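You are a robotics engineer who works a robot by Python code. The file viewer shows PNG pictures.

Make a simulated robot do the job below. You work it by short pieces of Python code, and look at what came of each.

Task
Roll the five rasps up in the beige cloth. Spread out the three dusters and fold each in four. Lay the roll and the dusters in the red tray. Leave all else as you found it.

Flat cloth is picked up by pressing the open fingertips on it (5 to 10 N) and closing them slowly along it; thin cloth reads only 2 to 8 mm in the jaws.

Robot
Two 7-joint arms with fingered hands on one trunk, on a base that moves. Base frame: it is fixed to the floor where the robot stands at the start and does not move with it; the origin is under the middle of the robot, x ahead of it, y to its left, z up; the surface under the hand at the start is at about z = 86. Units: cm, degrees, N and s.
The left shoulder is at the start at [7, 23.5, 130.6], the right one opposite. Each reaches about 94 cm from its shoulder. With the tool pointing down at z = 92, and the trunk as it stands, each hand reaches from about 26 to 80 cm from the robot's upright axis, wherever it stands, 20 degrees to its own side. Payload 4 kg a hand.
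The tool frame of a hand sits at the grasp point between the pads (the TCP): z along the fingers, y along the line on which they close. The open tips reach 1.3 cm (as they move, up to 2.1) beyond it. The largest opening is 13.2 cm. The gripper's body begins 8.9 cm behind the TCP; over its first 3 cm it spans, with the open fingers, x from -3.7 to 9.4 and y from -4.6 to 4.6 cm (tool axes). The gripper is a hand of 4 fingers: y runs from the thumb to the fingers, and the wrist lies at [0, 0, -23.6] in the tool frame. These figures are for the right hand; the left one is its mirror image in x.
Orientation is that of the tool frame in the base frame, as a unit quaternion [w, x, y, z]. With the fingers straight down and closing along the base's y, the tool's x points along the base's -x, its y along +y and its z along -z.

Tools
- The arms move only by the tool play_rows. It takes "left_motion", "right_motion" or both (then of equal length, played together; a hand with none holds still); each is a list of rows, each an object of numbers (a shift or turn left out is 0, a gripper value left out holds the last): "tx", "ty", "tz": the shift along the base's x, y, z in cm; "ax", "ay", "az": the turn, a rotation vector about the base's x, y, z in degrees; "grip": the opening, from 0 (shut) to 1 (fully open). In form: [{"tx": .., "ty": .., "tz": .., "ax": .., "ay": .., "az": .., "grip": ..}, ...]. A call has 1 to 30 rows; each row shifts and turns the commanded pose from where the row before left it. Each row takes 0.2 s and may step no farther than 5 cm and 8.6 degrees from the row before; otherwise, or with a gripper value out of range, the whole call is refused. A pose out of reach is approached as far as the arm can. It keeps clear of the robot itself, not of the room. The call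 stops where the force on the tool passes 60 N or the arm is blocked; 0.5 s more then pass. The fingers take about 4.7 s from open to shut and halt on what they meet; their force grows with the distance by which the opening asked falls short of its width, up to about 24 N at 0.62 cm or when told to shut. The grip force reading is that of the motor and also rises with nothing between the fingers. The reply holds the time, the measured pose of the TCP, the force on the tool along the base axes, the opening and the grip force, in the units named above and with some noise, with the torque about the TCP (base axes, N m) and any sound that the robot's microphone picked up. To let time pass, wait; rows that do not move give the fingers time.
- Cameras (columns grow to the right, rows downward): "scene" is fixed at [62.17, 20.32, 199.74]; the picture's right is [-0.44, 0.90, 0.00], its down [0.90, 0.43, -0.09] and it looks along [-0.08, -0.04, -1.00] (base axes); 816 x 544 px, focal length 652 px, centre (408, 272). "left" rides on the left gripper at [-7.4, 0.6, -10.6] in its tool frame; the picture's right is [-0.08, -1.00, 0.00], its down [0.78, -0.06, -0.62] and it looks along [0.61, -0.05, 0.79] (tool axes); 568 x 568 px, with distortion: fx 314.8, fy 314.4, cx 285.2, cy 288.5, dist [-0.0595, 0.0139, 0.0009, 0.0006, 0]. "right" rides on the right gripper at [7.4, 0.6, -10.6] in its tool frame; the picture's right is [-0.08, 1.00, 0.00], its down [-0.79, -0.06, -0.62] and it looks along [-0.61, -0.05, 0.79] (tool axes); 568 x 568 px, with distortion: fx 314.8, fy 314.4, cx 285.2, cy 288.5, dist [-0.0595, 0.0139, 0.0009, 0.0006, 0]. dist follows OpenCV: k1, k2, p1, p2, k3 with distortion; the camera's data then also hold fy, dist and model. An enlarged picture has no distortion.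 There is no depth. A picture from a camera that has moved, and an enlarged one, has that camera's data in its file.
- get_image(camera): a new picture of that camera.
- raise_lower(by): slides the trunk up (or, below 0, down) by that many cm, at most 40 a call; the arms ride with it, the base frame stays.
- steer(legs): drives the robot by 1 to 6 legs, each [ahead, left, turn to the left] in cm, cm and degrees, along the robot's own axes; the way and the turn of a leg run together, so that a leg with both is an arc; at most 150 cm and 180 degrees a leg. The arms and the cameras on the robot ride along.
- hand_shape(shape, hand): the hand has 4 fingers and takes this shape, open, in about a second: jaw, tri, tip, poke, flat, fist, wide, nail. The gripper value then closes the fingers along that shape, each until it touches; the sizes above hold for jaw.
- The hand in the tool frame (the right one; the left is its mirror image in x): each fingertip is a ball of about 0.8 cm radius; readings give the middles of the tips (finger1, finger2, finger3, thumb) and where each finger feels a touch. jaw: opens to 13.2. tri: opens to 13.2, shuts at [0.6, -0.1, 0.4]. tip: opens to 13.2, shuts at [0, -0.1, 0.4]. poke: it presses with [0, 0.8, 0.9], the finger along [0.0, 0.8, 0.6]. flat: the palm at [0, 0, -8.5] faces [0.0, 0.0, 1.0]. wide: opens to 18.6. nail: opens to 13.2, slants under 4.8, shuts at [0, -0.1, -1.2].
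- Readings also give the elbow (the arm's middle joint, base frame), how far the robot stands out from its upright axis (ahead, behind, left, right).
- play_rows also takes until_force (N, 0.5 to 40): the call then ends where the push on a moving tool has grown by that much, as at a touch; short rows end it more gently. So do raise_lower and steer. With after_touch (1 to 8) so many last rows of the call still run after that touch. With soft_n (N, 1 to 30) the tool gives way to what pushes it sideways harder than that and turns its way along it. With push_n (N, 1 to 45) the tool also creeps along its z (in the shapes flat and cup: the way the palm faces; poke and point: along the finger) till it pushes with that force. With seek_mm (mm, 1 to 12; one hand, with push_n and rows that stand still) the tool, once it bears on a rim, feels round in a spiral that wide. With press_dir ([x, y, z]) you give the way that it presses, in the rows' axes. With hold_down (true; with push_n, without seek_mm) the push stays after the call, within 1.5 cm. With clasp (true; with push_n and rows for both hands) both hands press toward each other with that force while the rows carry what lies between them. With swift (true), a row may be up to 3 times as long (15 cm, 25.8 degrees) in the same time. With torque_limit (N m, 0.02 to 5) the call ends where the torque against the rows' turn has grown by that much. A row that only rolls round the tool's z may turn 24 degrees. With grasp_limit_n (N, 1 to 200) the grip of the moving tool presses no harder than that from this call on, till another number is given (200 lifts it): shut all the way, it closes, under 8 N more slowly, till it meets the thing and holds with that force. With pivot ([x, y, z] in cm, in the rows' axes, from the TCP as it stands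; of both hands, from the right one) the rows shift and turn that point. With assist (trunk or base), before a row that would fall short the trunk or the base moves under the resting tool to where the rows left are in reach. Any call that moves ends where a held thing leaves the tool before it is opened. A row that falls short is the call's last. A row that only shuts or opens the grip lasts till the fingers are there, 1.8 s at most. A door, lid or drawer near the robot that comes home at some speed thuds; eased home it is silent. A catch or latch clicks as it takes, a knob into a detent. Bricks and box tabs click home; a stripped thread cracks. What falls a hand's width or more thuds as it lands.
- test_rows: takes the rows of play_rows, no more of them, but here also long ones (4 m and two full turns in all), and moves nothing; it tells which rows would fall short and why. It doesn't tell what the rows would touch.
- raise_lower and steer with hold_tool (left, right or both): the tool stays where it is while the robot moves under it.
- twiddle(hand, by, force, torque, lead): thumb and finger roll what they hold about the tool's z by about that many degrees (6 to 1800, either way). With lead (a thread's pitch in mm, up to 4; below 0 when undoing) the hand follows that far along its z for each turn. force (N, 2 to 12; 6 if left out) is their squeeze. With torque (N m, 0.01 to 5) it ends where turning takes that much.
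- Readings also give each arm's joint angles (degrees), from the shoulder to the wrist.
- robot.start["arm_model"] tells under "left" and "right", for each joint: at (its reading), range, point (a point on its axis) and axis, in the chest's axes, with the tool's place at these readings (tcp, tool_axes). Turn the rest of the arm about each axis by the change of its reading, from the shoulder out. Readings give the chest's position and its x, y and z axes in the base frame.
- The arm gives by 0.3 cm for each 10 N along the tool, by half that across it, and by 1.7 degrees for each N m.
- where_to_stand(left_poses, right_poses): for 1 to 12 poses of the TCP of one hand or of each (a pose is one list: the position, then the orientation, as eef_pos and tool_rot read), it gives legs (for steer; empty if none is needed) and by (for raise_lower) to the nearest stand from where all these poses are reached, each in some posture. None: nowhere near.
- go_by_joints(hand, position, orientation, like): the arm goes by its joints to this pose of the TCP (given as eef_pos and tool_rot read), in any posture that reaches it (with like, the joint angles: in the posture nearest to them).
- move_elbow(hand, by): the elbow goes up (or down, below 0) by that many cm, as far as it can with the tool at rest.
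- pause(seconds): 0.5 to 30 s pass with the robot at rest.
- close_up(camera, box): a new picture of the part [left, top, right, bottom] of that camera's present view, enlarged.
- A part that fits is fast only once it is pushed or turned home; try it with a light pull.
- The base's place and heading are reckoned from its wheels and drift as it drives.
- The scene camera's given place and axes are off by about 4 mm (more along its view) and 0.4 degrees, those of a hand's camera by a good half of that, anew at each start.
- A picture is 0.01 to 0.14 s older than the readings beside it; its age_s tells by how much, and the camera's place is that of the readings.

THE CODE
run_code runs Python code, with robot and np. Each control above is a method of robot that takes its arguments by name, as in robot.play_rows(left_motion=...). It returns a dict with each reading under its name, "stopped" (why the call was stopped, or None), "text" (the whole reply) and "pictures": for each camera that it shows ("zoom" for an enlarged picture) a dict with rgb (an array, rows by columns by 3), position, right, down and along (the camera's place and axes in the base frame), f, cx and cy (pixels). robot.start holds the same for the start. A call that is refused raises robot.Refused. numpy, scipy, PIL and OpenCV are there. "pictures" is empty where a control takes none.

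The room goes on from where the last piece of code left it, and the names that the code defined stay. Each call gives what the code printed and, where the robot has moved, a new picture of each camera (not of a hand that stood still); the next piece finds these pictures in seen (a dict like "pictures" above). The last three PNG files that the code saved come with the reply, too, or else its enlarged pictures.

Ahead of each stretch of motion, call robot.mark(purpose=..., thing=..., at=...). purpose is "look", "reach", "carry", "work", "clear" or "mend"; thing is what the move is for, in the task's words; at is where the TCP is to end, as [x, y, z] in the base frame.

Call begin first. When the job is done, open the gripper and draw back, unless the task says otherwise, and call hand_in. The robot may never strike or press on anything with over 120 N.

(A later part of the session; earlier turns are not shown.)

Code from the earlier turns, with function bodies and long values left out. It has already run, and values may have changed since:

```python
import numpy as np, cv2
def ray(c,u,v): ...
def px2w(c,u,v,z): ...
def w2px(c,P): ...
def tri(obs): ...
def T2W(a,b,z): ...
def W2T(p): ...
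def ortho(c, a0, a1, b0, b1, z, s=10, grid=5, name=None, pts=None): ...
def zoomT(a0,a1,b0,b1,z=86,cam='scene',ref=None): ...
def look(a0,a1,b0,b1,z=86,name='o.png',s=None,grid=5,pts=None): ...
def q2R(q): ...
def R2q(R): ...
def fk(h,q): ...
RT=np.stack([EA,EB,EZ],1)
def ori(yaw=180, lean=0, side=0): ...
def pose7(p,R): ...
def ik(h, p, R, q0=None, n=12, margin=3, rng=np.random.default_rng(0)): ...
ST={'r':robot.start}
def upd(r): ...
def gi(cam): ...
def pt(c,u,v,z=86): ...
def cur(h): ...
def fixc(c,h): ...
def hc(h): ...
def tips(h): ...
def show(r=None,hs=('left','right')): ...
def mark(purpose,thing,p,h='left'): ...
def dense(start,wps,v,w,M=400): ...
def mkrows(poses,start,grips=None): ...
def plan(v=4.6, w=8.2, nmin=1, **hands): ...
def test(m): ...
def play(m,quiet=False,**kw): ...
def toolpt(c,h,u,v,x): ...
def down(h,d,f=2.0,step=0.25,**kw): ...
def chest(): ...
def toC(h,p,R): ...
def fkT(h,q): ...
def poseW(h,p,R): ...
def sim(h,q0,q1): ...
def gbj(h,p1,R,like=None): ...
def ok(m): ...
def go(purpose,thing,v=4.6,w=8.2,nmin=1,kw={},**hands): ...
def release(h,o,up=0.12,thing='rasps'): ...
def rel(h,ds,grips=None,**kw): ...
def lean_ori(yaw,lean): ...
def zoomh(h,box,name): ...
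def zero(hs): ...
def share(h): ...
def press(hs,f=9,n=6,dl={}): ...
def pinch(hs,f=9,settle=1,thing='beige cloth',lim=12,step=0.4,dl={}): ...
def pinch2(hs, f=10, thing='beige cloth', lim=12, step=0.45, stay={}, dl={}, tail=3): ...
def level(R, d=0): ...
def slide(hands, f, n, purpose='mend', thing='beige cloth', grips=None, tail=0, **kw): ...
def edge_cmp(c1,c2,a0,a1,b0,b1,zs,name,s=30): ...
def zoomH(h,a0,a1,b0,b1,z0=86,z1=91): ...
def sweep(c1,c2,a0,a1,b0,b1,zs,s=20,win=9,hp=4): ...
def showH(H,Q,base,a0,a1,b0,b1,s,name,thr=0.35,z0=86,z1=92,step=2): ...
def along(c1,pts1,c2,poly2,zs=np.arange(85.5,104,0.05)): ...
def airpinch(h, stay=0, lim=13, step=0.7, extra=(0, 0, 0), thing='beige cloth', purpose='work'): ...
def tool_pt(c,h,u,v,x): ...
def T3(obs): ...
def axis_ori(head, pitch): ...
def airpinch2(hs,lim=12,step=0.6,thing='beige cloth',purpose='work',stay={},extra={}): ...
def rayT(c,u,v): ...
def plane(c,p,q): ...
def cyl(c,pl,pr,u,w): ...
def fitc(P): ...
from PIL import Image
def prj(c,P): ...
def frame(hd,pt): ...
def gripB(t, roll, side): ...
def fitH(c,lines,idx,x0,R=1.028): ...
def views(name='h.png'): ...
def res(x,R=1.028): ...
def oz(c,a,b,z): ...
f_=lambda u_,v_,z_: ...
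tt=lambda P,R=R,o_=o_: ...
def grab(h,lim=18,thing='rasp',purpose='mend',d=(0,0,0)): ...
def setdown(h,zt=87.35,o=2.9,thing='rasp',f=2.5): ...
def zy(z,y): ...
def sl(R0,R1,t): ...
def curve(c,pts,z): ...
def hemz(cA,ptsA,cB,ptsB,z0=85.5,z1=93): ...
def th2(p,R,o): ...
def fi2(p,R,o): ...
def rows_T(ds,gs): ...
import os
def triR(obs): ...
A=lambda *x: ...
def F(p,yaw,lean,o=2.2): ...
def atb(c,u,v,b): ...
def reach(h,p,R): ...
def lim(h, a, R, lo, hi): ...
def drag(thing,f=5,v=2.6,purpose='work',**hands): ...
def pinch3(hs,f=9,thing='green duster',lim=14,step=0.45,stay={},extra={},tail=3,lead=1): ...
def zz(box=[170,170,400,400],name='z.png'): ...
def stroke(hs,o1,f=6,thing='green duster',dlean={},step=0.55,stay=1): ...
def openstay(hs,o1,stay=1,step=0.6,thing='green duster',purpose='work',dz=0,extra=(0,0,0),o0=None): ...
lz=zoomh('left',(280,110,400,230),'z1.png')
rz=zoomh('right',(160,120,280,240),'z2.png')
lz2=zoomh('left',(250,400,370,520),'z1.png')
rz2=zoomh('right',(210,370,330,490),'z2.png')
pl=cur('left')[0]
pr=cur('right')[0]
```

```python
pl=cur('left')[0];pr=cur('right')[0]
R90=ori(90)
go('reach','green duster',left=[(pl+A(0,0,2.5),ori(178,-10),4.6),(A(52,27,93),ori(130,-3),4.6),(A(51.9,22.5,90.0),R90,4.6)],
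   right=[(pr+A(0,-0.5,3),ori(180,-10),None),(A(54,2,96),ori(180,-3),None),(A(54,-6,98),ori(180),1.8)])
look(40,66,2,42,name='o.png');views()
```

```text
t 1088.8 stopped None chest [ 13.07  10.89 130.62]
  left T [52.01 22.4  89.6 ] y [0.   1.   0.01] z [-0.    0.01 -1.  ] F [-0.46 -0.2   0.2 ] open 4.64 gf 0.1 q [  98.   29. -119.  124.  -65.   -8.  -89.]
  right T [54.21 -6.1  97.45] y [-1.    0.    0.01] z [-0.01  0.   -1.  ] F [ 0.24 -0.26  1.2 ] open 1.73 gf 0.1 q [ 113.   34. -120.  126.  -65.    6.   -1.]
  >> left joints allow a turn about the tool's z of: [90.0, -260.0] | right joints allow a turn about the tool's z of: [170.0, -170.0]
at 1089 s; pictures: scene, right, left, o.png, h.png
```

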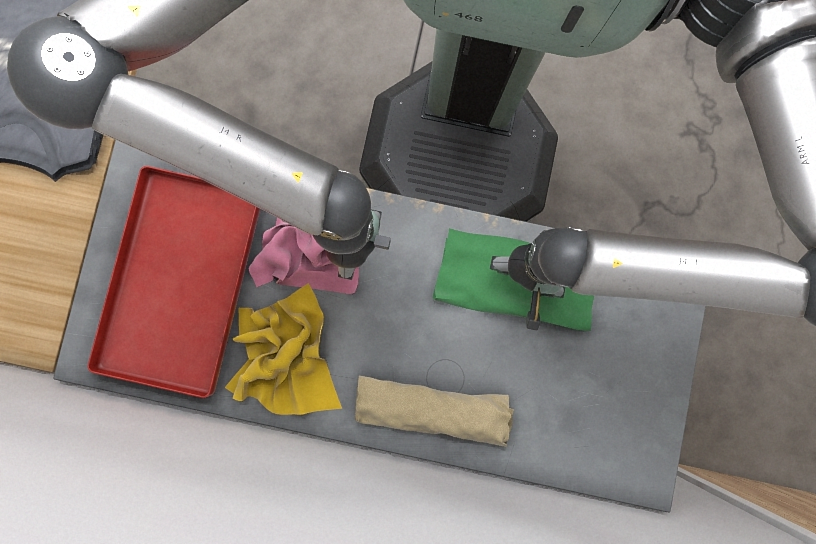

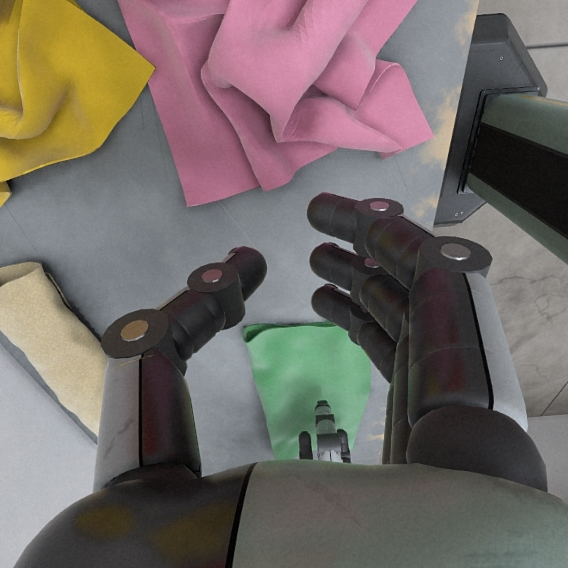

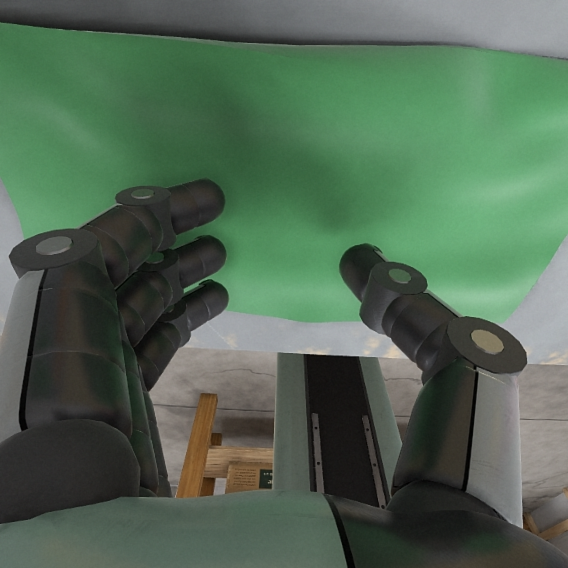

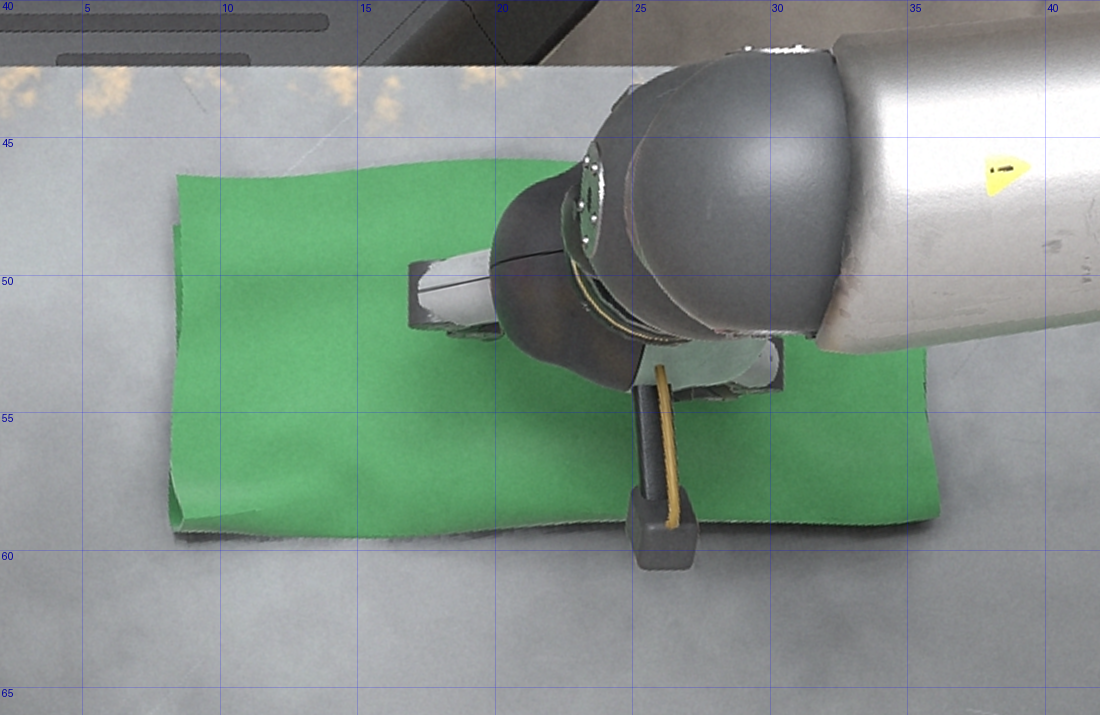

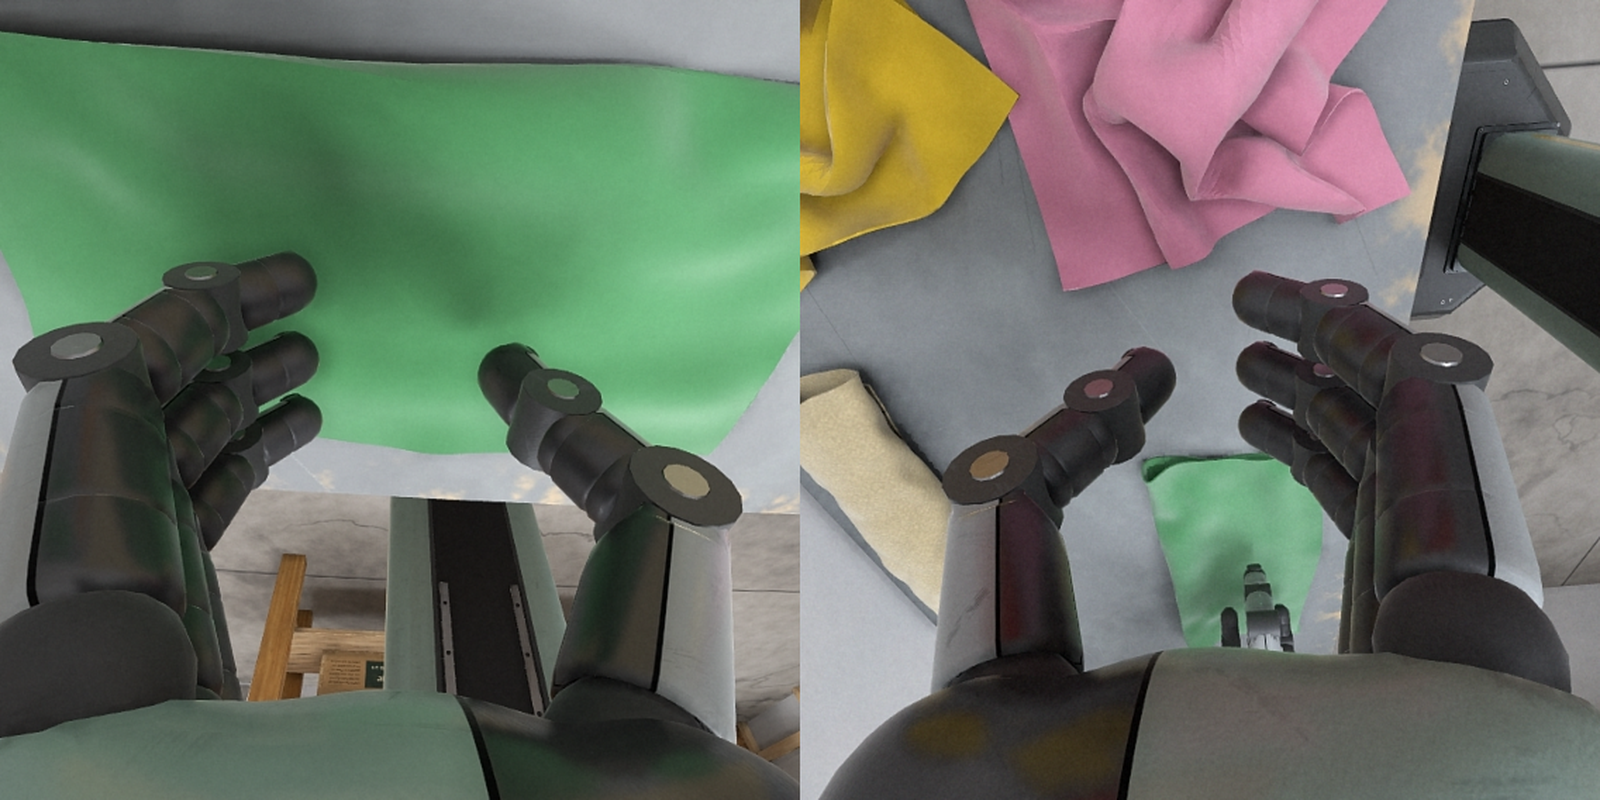

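```python
l_=hc('left');ortho(l_,42,62,4,40,86.3,s=28,grid=2,name='o.png',pts=[t[:2] for t in tips('left')]);print(tips('left'))
```

```text
[[54.35 25.47 89.1 ]
 [52.05 25.55 89.03]
 [49.73 25.46 89.13]
 [52.07 19.24 89.25]]
at 1089 s; pictures: o.png
```

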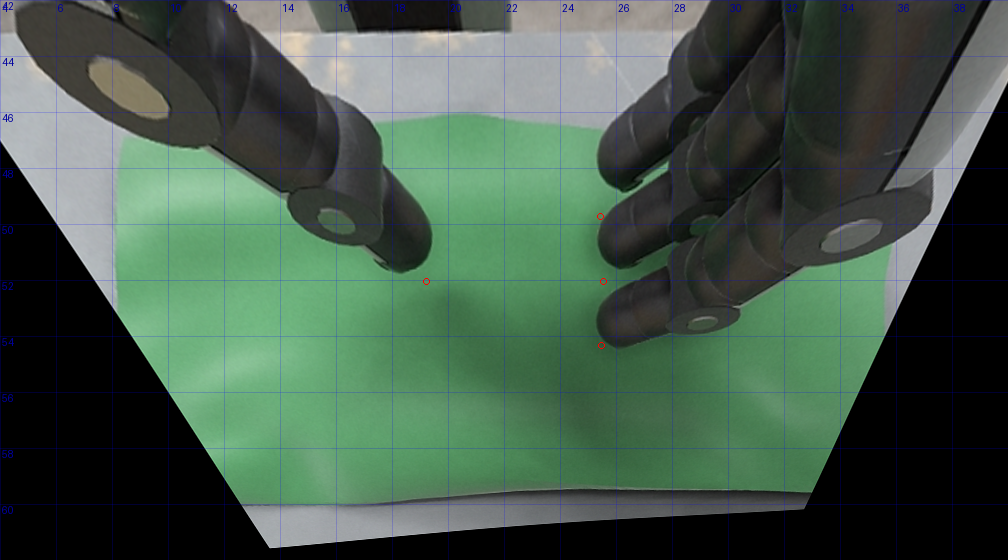

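```python
go('reach','green duster',v=1.5,left=[(A(52.75,21.95,87.7),ori(90,0,0.5),4.6)])
zero(['left'])
mark('work','green duster',cur('left')[0],'left')
press(['left'],f=9,n=6)
print(tips('left'))
```

```text
t 1090.6 stopped None chest [ 13.08  10.88 130.62]
  left T [52.79 22.08 87.61] y [0.   1.   0.01] z [ 0.01  0.01 -1.  ] F [-0.7   0.07  0.4 ] open 4.64 gf 0.1 q [  95.   28. -120.  120.  -64.  -10.  -91.]
  >> left joints allow a turn about the tool's z of: [90.0, -260.0]
left thumb share,F,x (0.39, 10.4, 0.7) z 87.47 tips z [0.52 0.61 0.49 0.39] [0.06, -0.01, 0.04] None
[[55.13 25.12 86.98]
 [52.85 25.21 86.88]
 [50.51 25.11 86.99]
 [52.84 18.84 87.06]]
at 1092 s; pictures: scene, left
```

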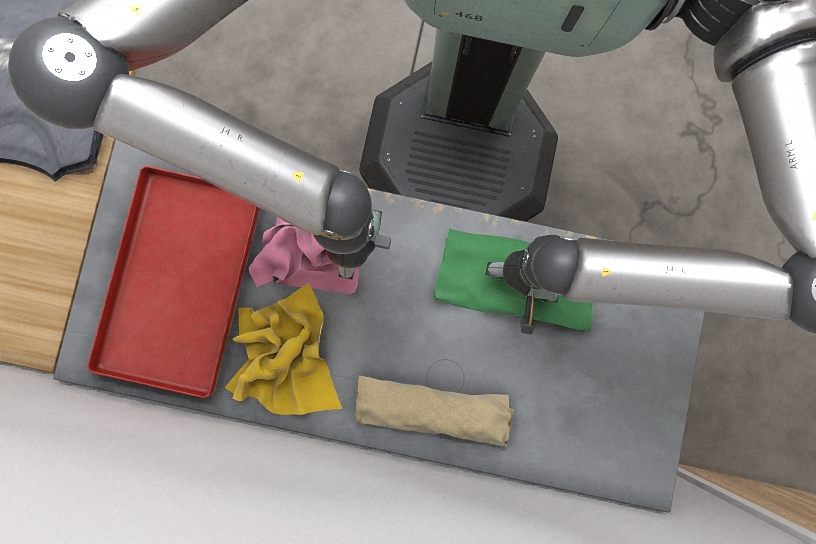

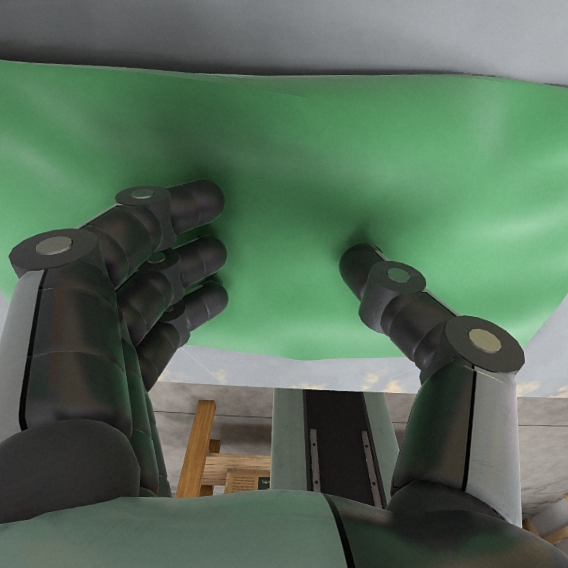

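```python
def pinch4(hs,f=9,thing='green duster',lim=14,step=0.45,stay={},extra={},tail=3,fin=0.0,dl={}):
    seqs={}
    for h in hs:
        o=ST['r'][h+'_opening'];g=[o]
        while o-step>1.25: o-=step;g.append(o)
        seqs[h]=g
    n=max(len(g) for g in seqs.values());m={}
    for h in hs:
        R=q2R(ST['r'][h+'_tool_rot']);u=-R[:,1]*stay.get(h,0)/2;u[2]=0
        e=RT@np.array(extra.get(h,(0,0,0)),float)
        a=R[:,0]*dl.get(h,0);a=a*(-1 if (np.cross(R[:,0],-R[:,1])@R[:,2])<0 else 1)
        g=seqs[h];rows=[dict(tx=float(e[0]),ty=float(e[1]),ax=float(a[0]),ay=float(a[1]),az=float(a[2]))]+[{'tz':0}]*(n-len(g))
        for i in range(1,len(g)): d=u*(g[i-1]-g[i]);rows.append(dict(tx=float(d[0]),ty=float(d[1]),grip=g[i]/13.2))
        d=u*(g[-1]-0.3)/2
        rows+=[dict(tx=float(d[0]),ty=float(d[1]),grip=fin/13.2)]*2+[{'grip':fin/13.2}]*(tail-1);m[h+'_motion']=rows
    mark('work',thing,cur(hs[0])[0],hs[0])
    r=upd(robot.play_rows(**m,push_n=f,grasp_limit_n=lim));show(r,hs)
    for h in hs: print(h,r[h+'_fingertips'])
    return r
pinch4(['left'],f=9,stay={'left':-1},fin=0.12,dl={'left':0.5})
print(tips('left'))
lz=zoomh('left',(60,20,510,470),'z.png');look(40,66,2,42,name='o.png')
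```

```text
t 1095.2 stopped None chest [ 12.96  10.85 130.62]
  left T [52.88 23.97 87.32] y [0.   1.   0.01] z [ 0.01  0.01 -1.  ] F [-0.58 -2.84  8.2 ] open 0.99 gf 13.9 q [  95.   31. -121.  121.  -64.  -11.  -94.]
  >> left_mean force: [0.03, -2.87, 10.38] | right_mean force: [-0.4, -0.6, 0.85] | left joints allow a turn about the tool's z of: [80.0, -270.0]
left [[-2.27, 0.94, 0.32], [-0.01, 1.14, 0.44], [2.25, 0.85, 0.31], [-0.04, -0.93, 0.13]]
[[55.16 24.91 87.02]
 [52.9  25.12 86.89]
 [50.64 24.83 87.01]
 [52.92 23.04 87.18]]
at 1095 s; pictures: scene, left, z.png, o.png
```

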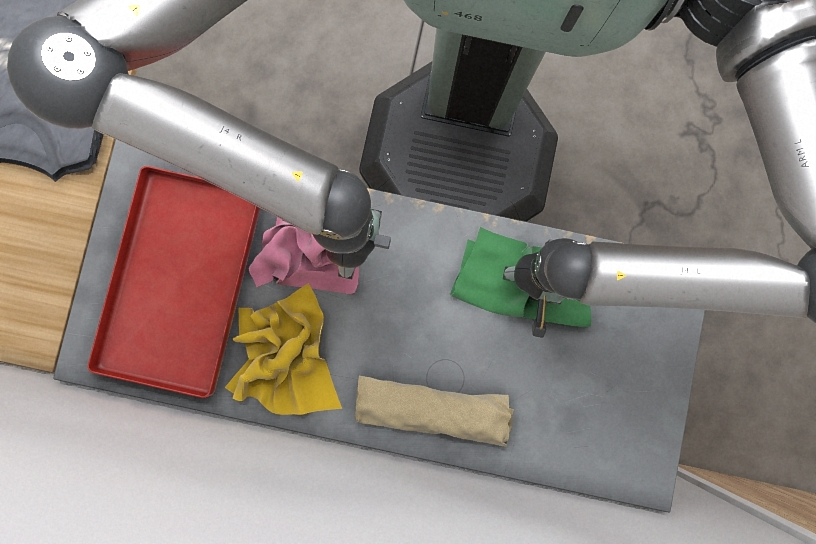

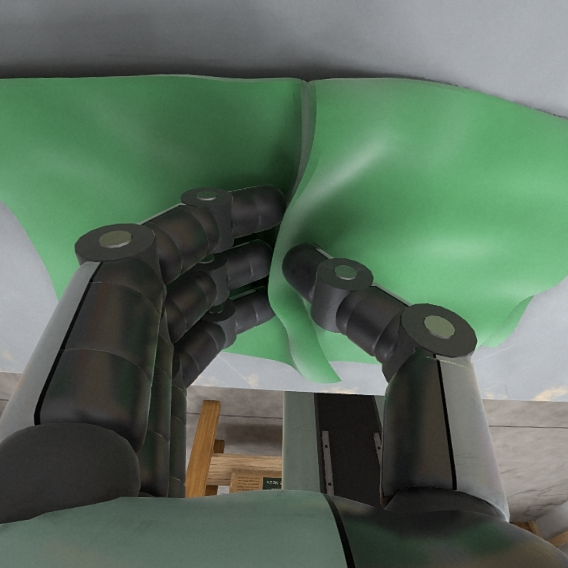

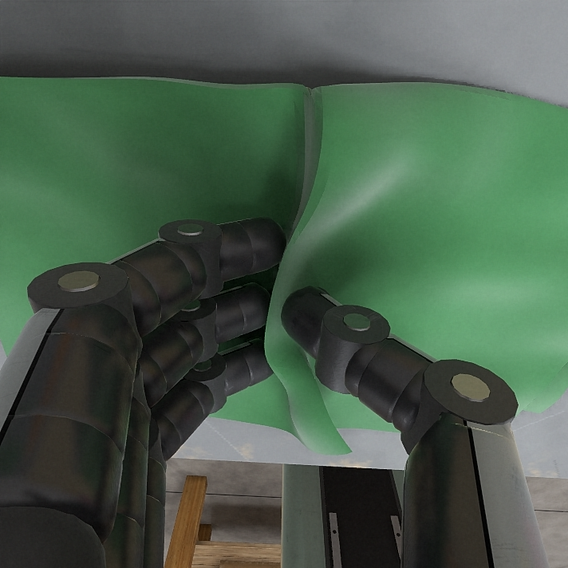

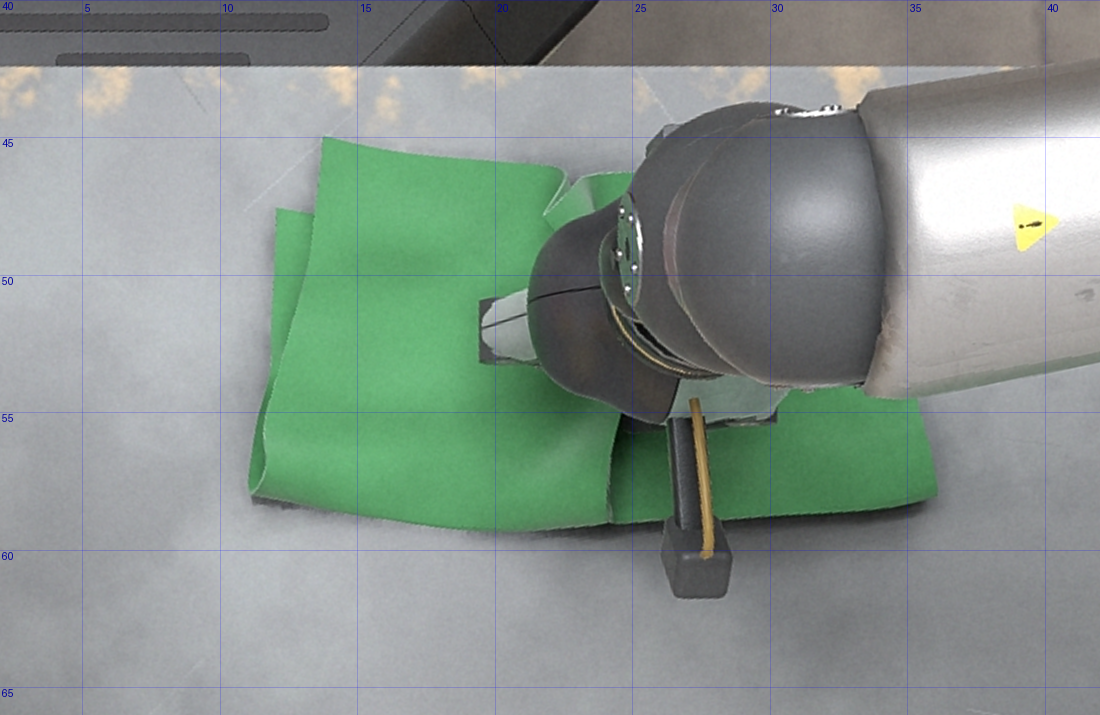

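```python
p=cur('left')[0]
go('work','green duster',v=1.6,left=[(p+A(0,0.8,2.0),None,None),(p+A(0,4,6.5),None,None)])
lz=zoomh('left',(0,0,568,568),'z.png');rz=zoomh('right',(200,300,440,480),'y.png');look(40,66,2,42,name='o.png')
```

```text
t 1097.2 stopped None chest [ 13.07  10.93 130.61]
  left T [52.73 28.22 93.45] y [0.   1.   0.02] z [ 0.    0.02 -1.  ] F [-0.36 -0.22 -0.1 ] open 0.56 gf 14.3 q [ 104.   40. -119.  128.  -69.   -4.  -95.]
  >> left joints allow a turn about the tool's z of: [80.0, -270.0]
at 1097 s; pictures: scene, left, z.png, y.png, o.png
```

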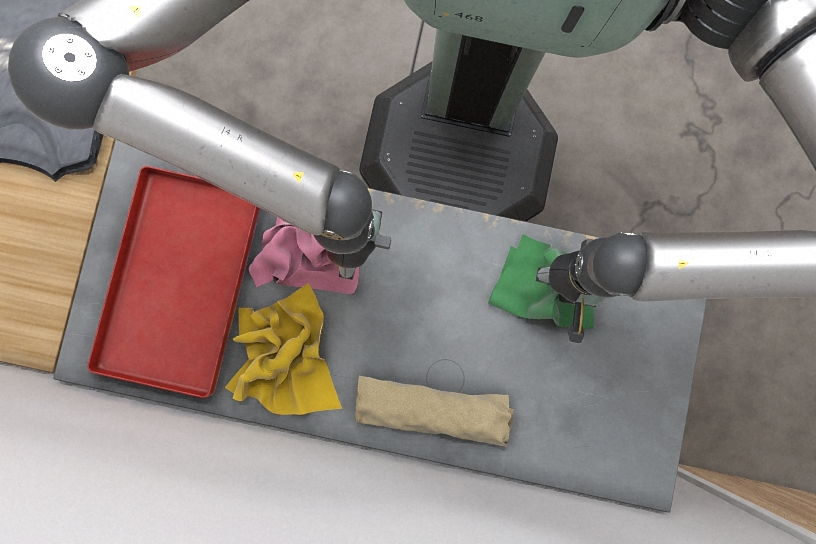

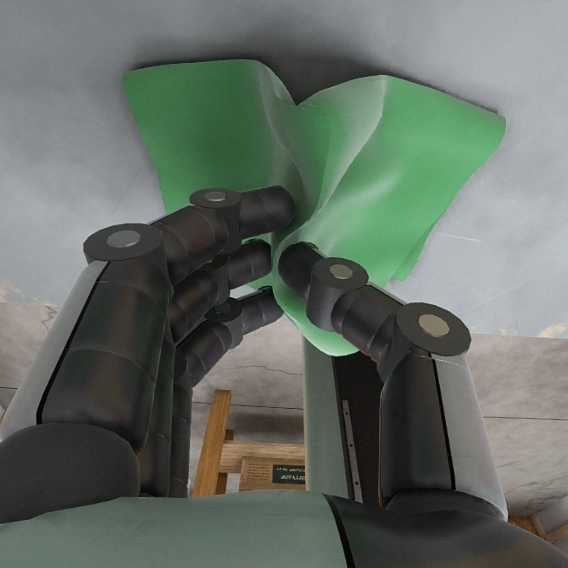

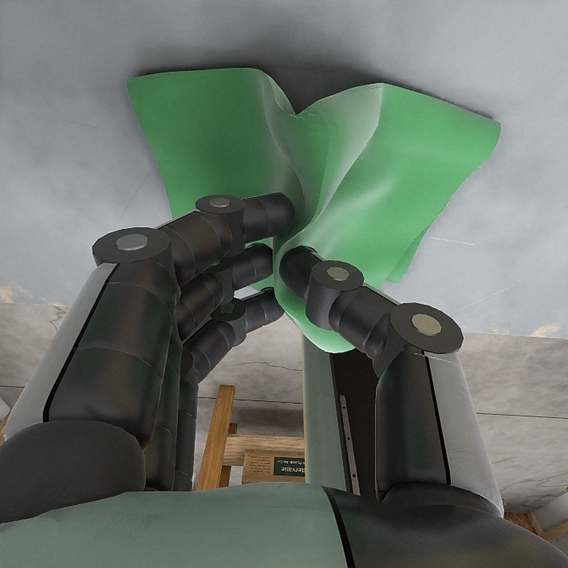

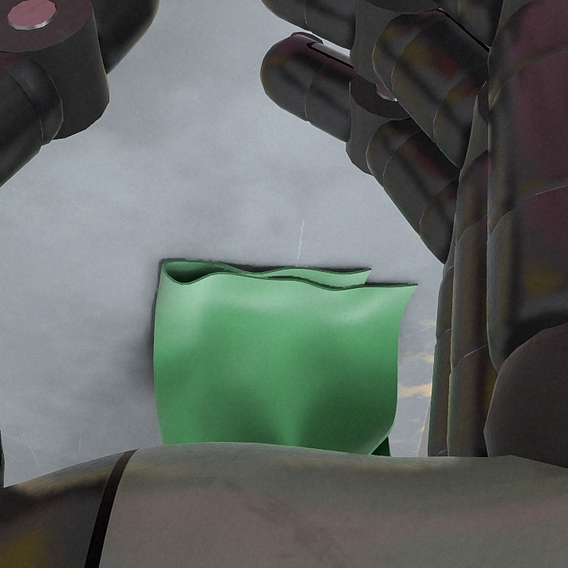

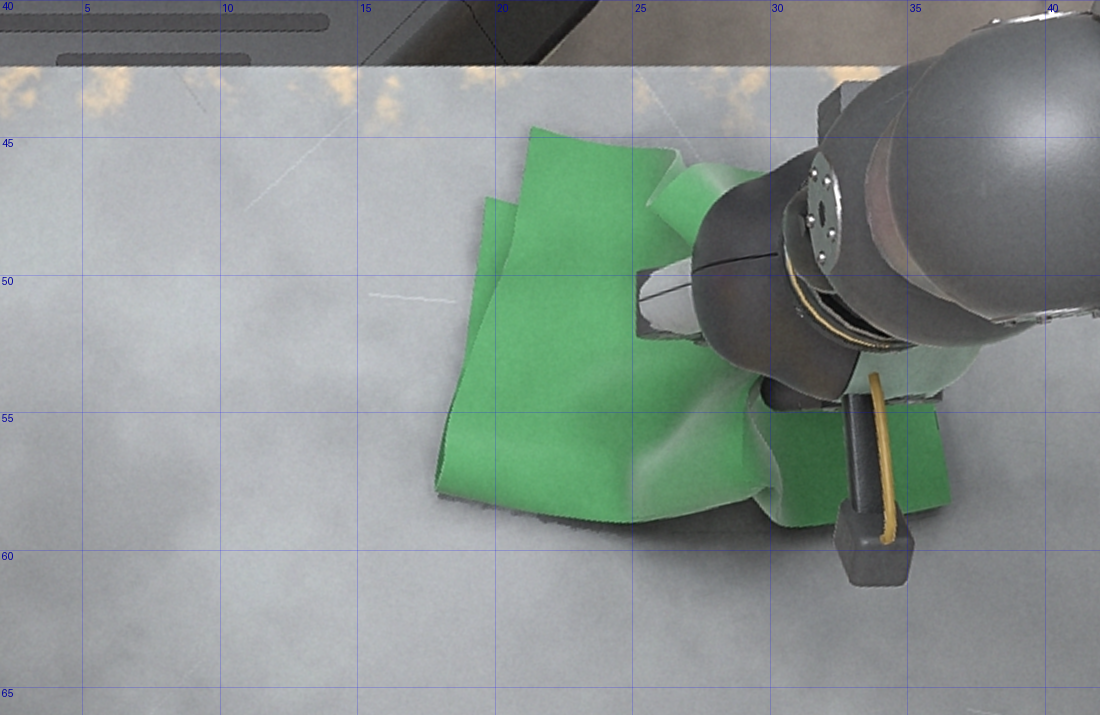

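```python
go('work','green duster',v=2.2,left=[(A(52.7,33,98),None,None),(A(52.7,39,100.5),None,None)])
lz=zoomh('left',(0,0,568,568),'z.png');look(40,66,14,54,name='o.png');r_=hc('right');Image.fromarray(r_['rgb']).save('y.png')
```

```text
t 1099.6 stopped None chest [ 13.04  10.98 130.57]
  left T [ 52.77  38.98 100.52] y [0.   1.   0.02] z [ 0.    0.02 -1.  ] F [-0.34 -0.12  0.1 ] open 0.53 gf 14.3 q [ 117.   61. -120.  132.  -78.    5. -112.]
  >> left joints allow a turn about the tool's z of: [60.0, -280.0]
at 1100 s; pictures: scene, left, z.png, o.png, y.png
```

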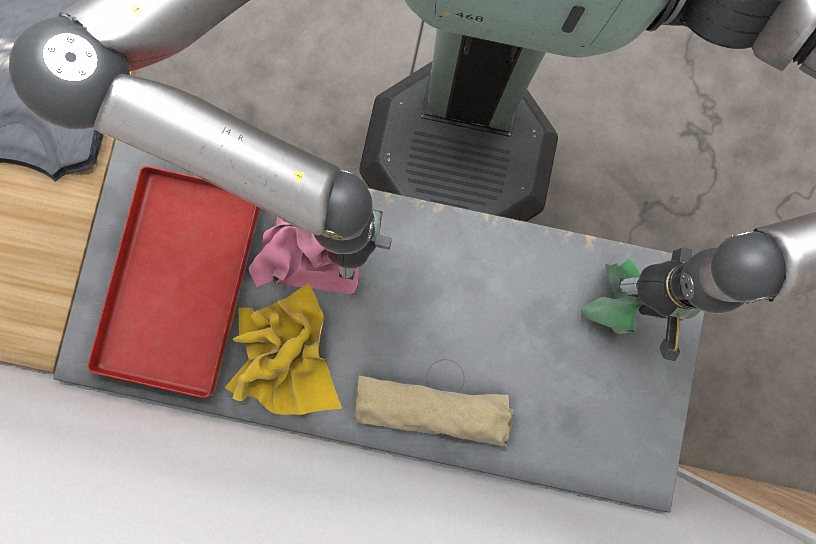

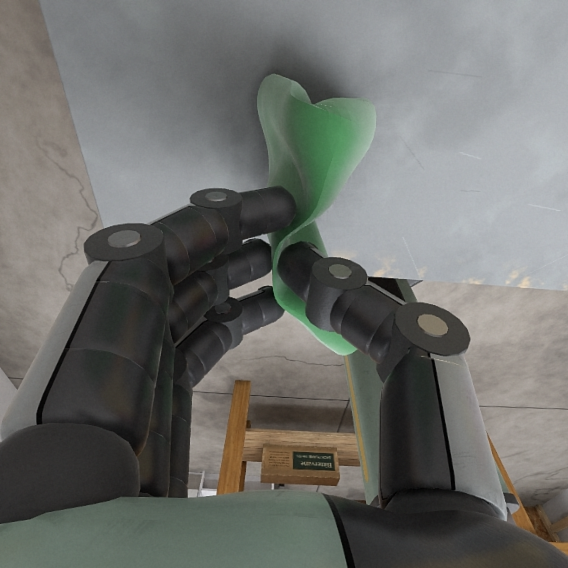

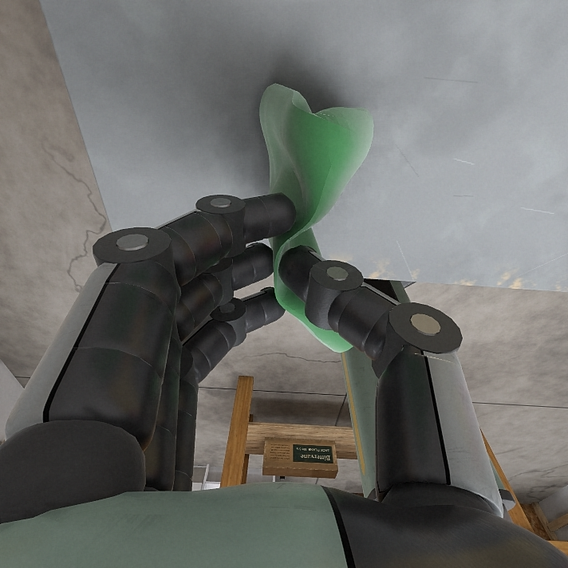

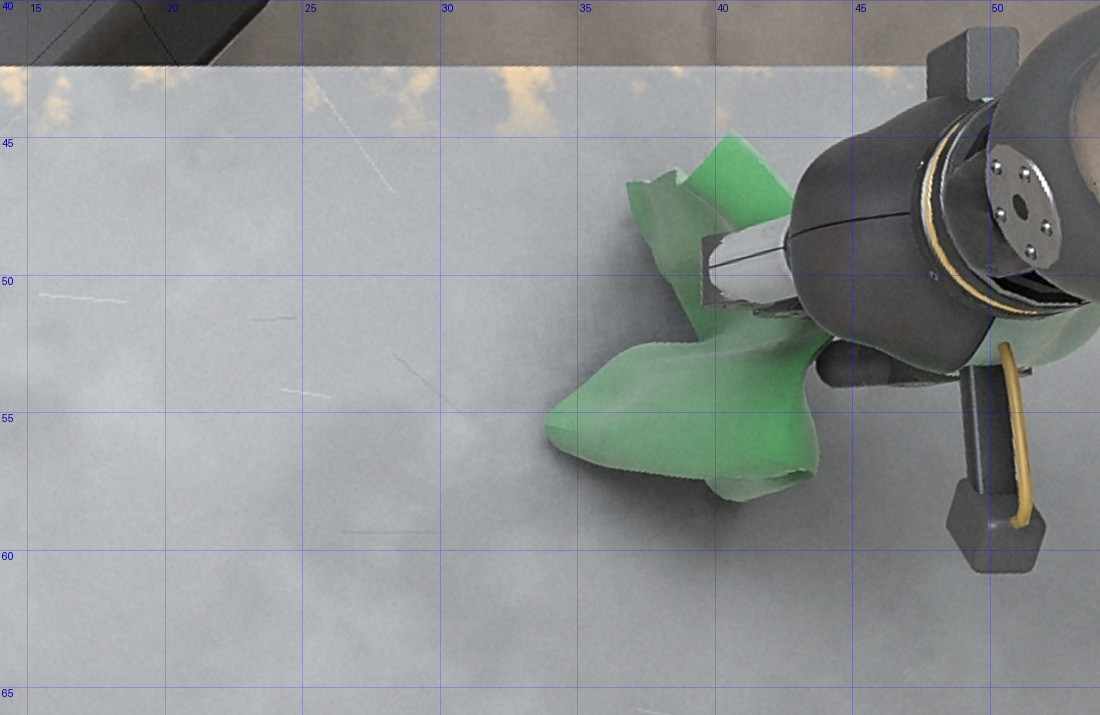

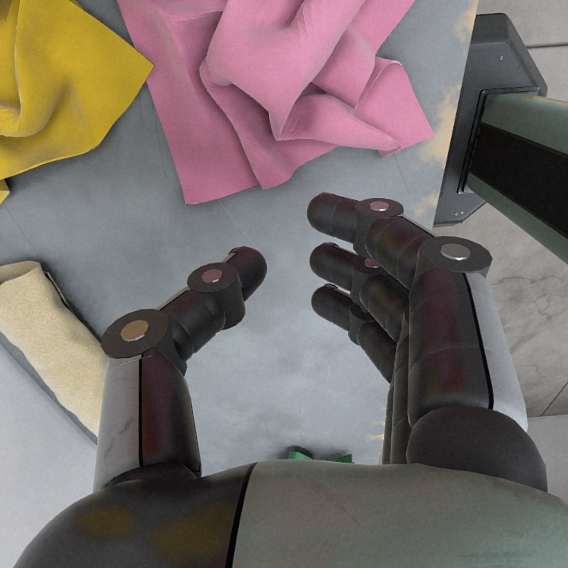

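```python
go('work','green duster',v=2.2,left=[(A(52.7,42,103),None,None)])
lz=zoomh('left',(170,30,450,400),'z.png');c,_=look(40,66,24,54,name='o.png')
print(W2T(np.array(c['position'])))
```

```text
t 1101.4 stopped None chest [ 13.    11.03 130.61]
  left T [ 52.63  42.03 102.98] y [0.   1.   0.02] z [ 0.    0.02 -1.  ] F [-0.39  0.09  0.1 ] open 0.53 gf 14.0 q [ 126.   65. -125.  132.  -80.    9. -117.]
  >> left joints allow a turn about the tool's z of: [50.0, -290.0]
[ 65.2    5.13 199.74]
at 1102 s; pictures: scene, left, z.png, o.png
```

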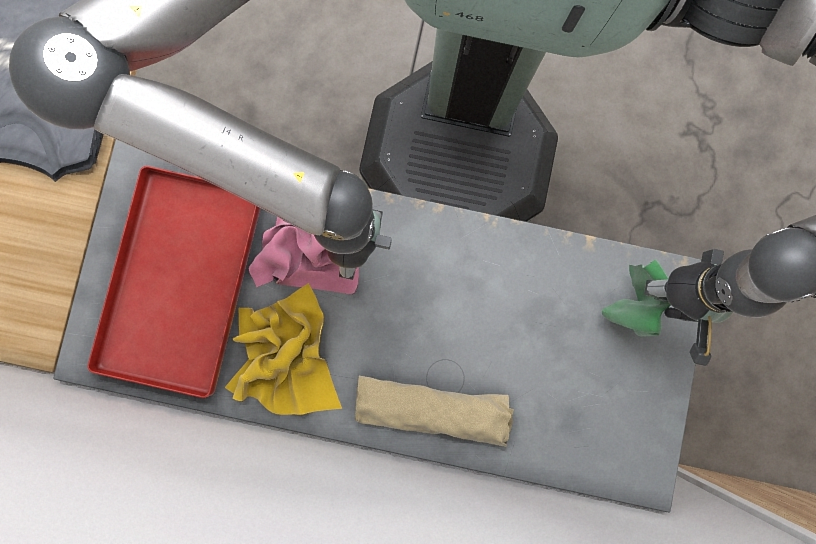

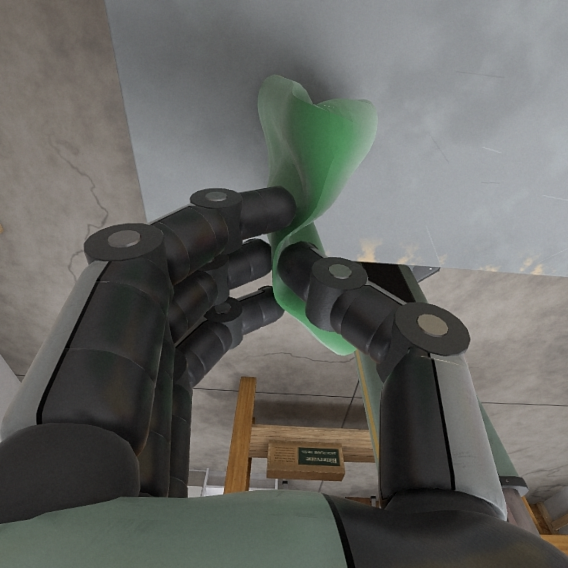

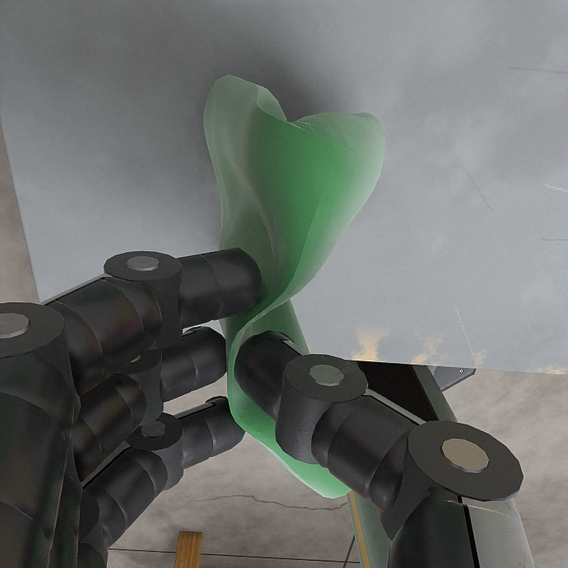

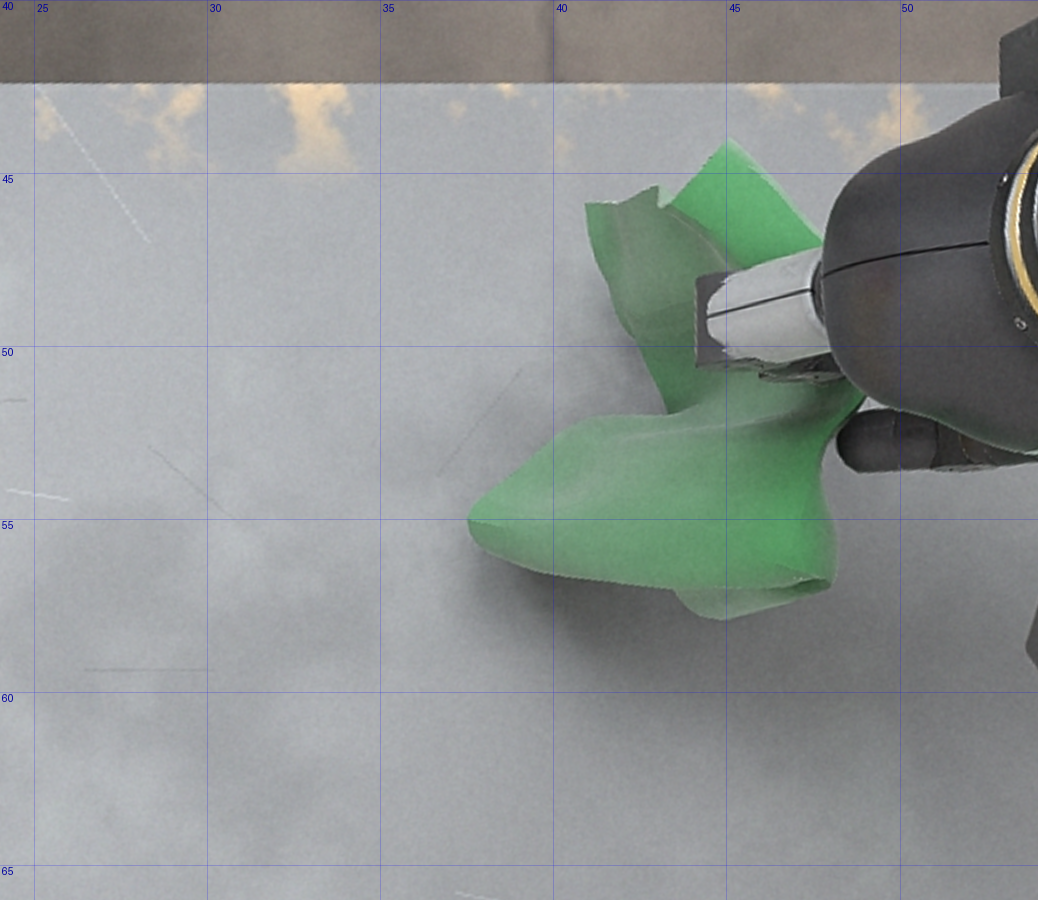

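```python
for s in (20,30,35,40):
    print(s,[reach('left',A(52.7,b,z),ori(90,0,s)) for b,z in ((42,101),(35,94),(27,88))])
```

```text
20 [True, True, True]
30 [True, True, True]
35 [True, True, True]
40 [True, True, True]
at 1102 s; pictures: scene
```

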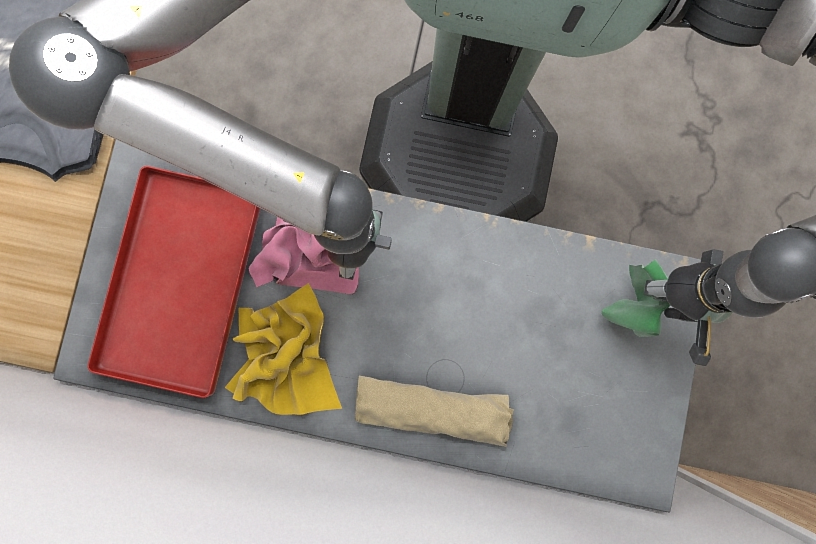

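```python
go('work','green duster',v=2.2,w=6,left=[(A(52.7,42,100.6),ori(90,0,35),None)])
lz=zoomh('left',(120,0,560,440),'z.png');c,_=look(40,66,24,54,name='o.png')
```

```text
t 1105.1 stopped None chest [ 13.06  10.94 130.63]
  left T [ 52.69  42.01 100.54] y [0.   0.82 0.57] z [-0.    0.57 -0.82] F [-0.68 -0.25  0.3 ] open 0.26 gf 13.9 q [ 124.   20. -142.  130.  -76.    7.  -87.]
  >> left joints allow a turn about the tool's z of: [80.0, -260.0]
at 1105 s; pictures: scene, left, z.png, o.png
```

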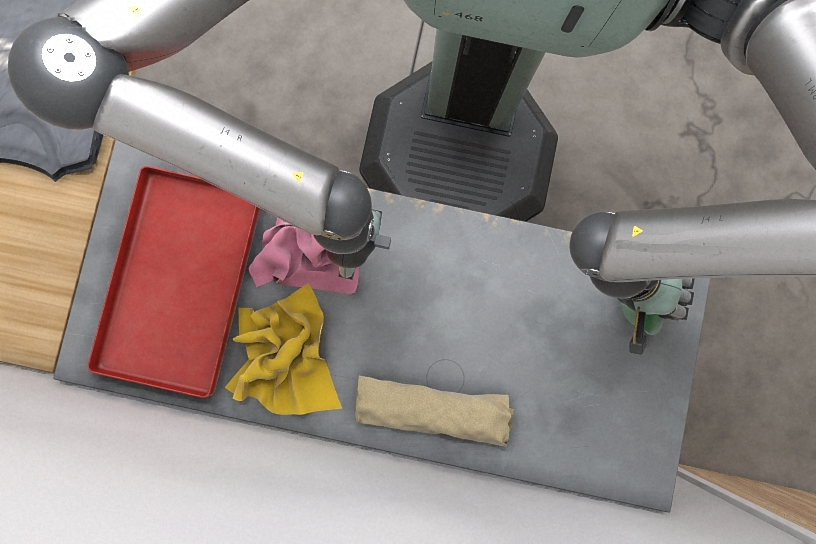

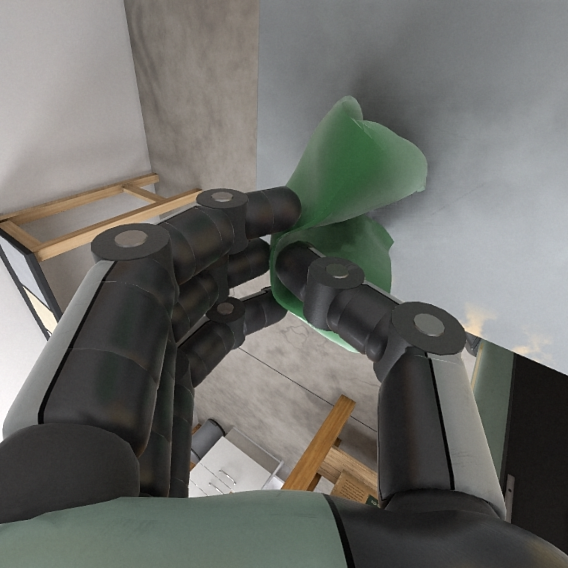

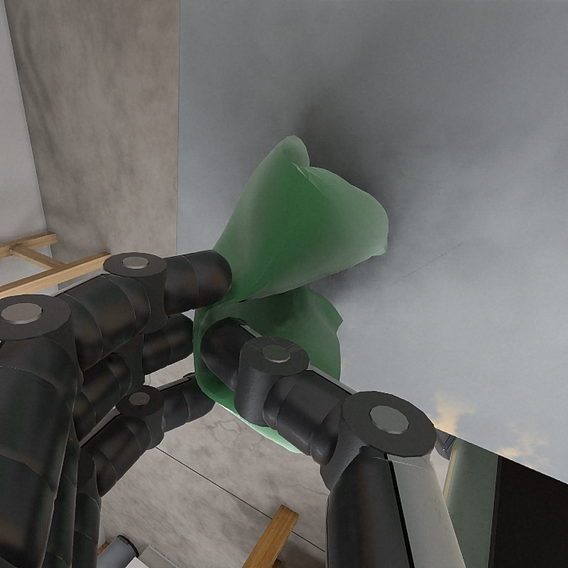

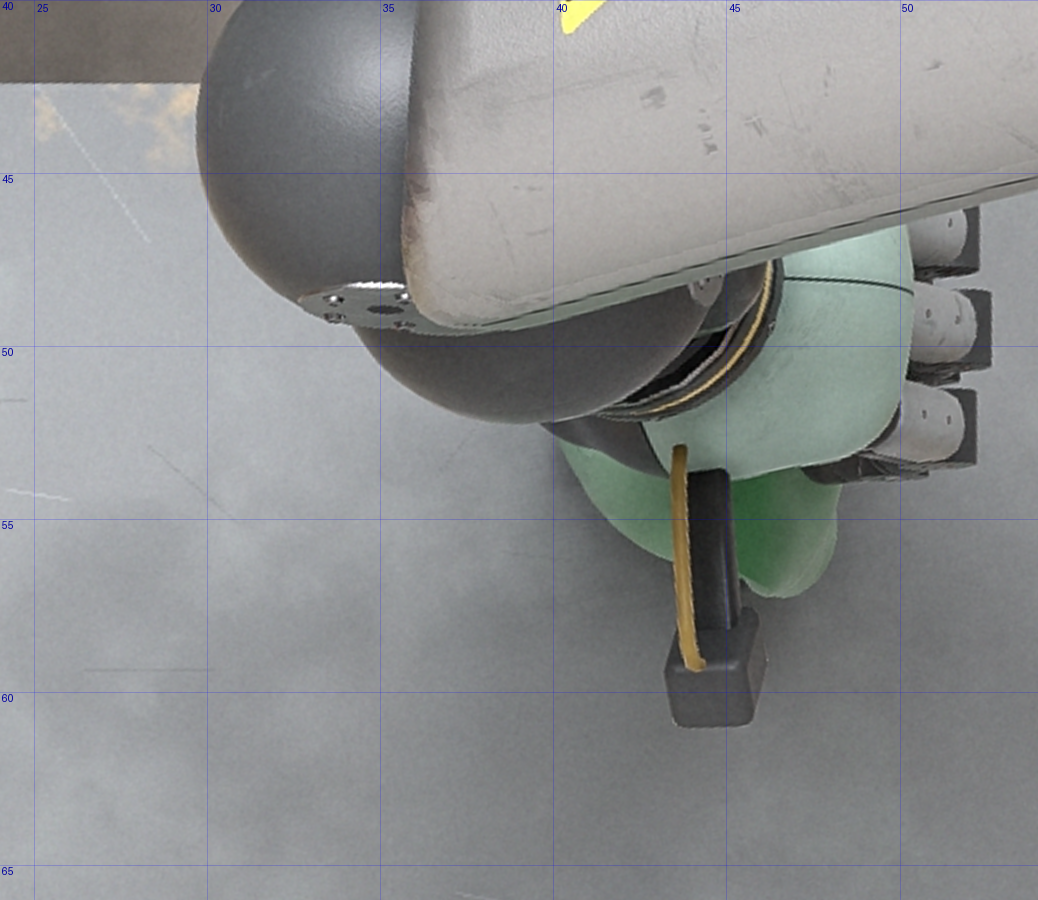

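```python
print(ST['r']['left_fingertips'],ST['r'].get('left_touch'))
lz=zoomh('left',(250,80,450,280),'z.png');lz2=zoomh('left',(240,190,420,370),'y.png')
Image.fromarray(np.hstack([lz['rgb'],lz2['rgb']])).resize((1600,800),Image.LANCZOS).save('z.png');os.remove('y.png')
```

```text
[[-2.33, 0.27, 0.3], [-0.06, 1.24, 0.6], [2.28, 0.43, 0.33], [-0.1, -0.63, 0.22]] None
at 1105 s; pictures: z.png
```

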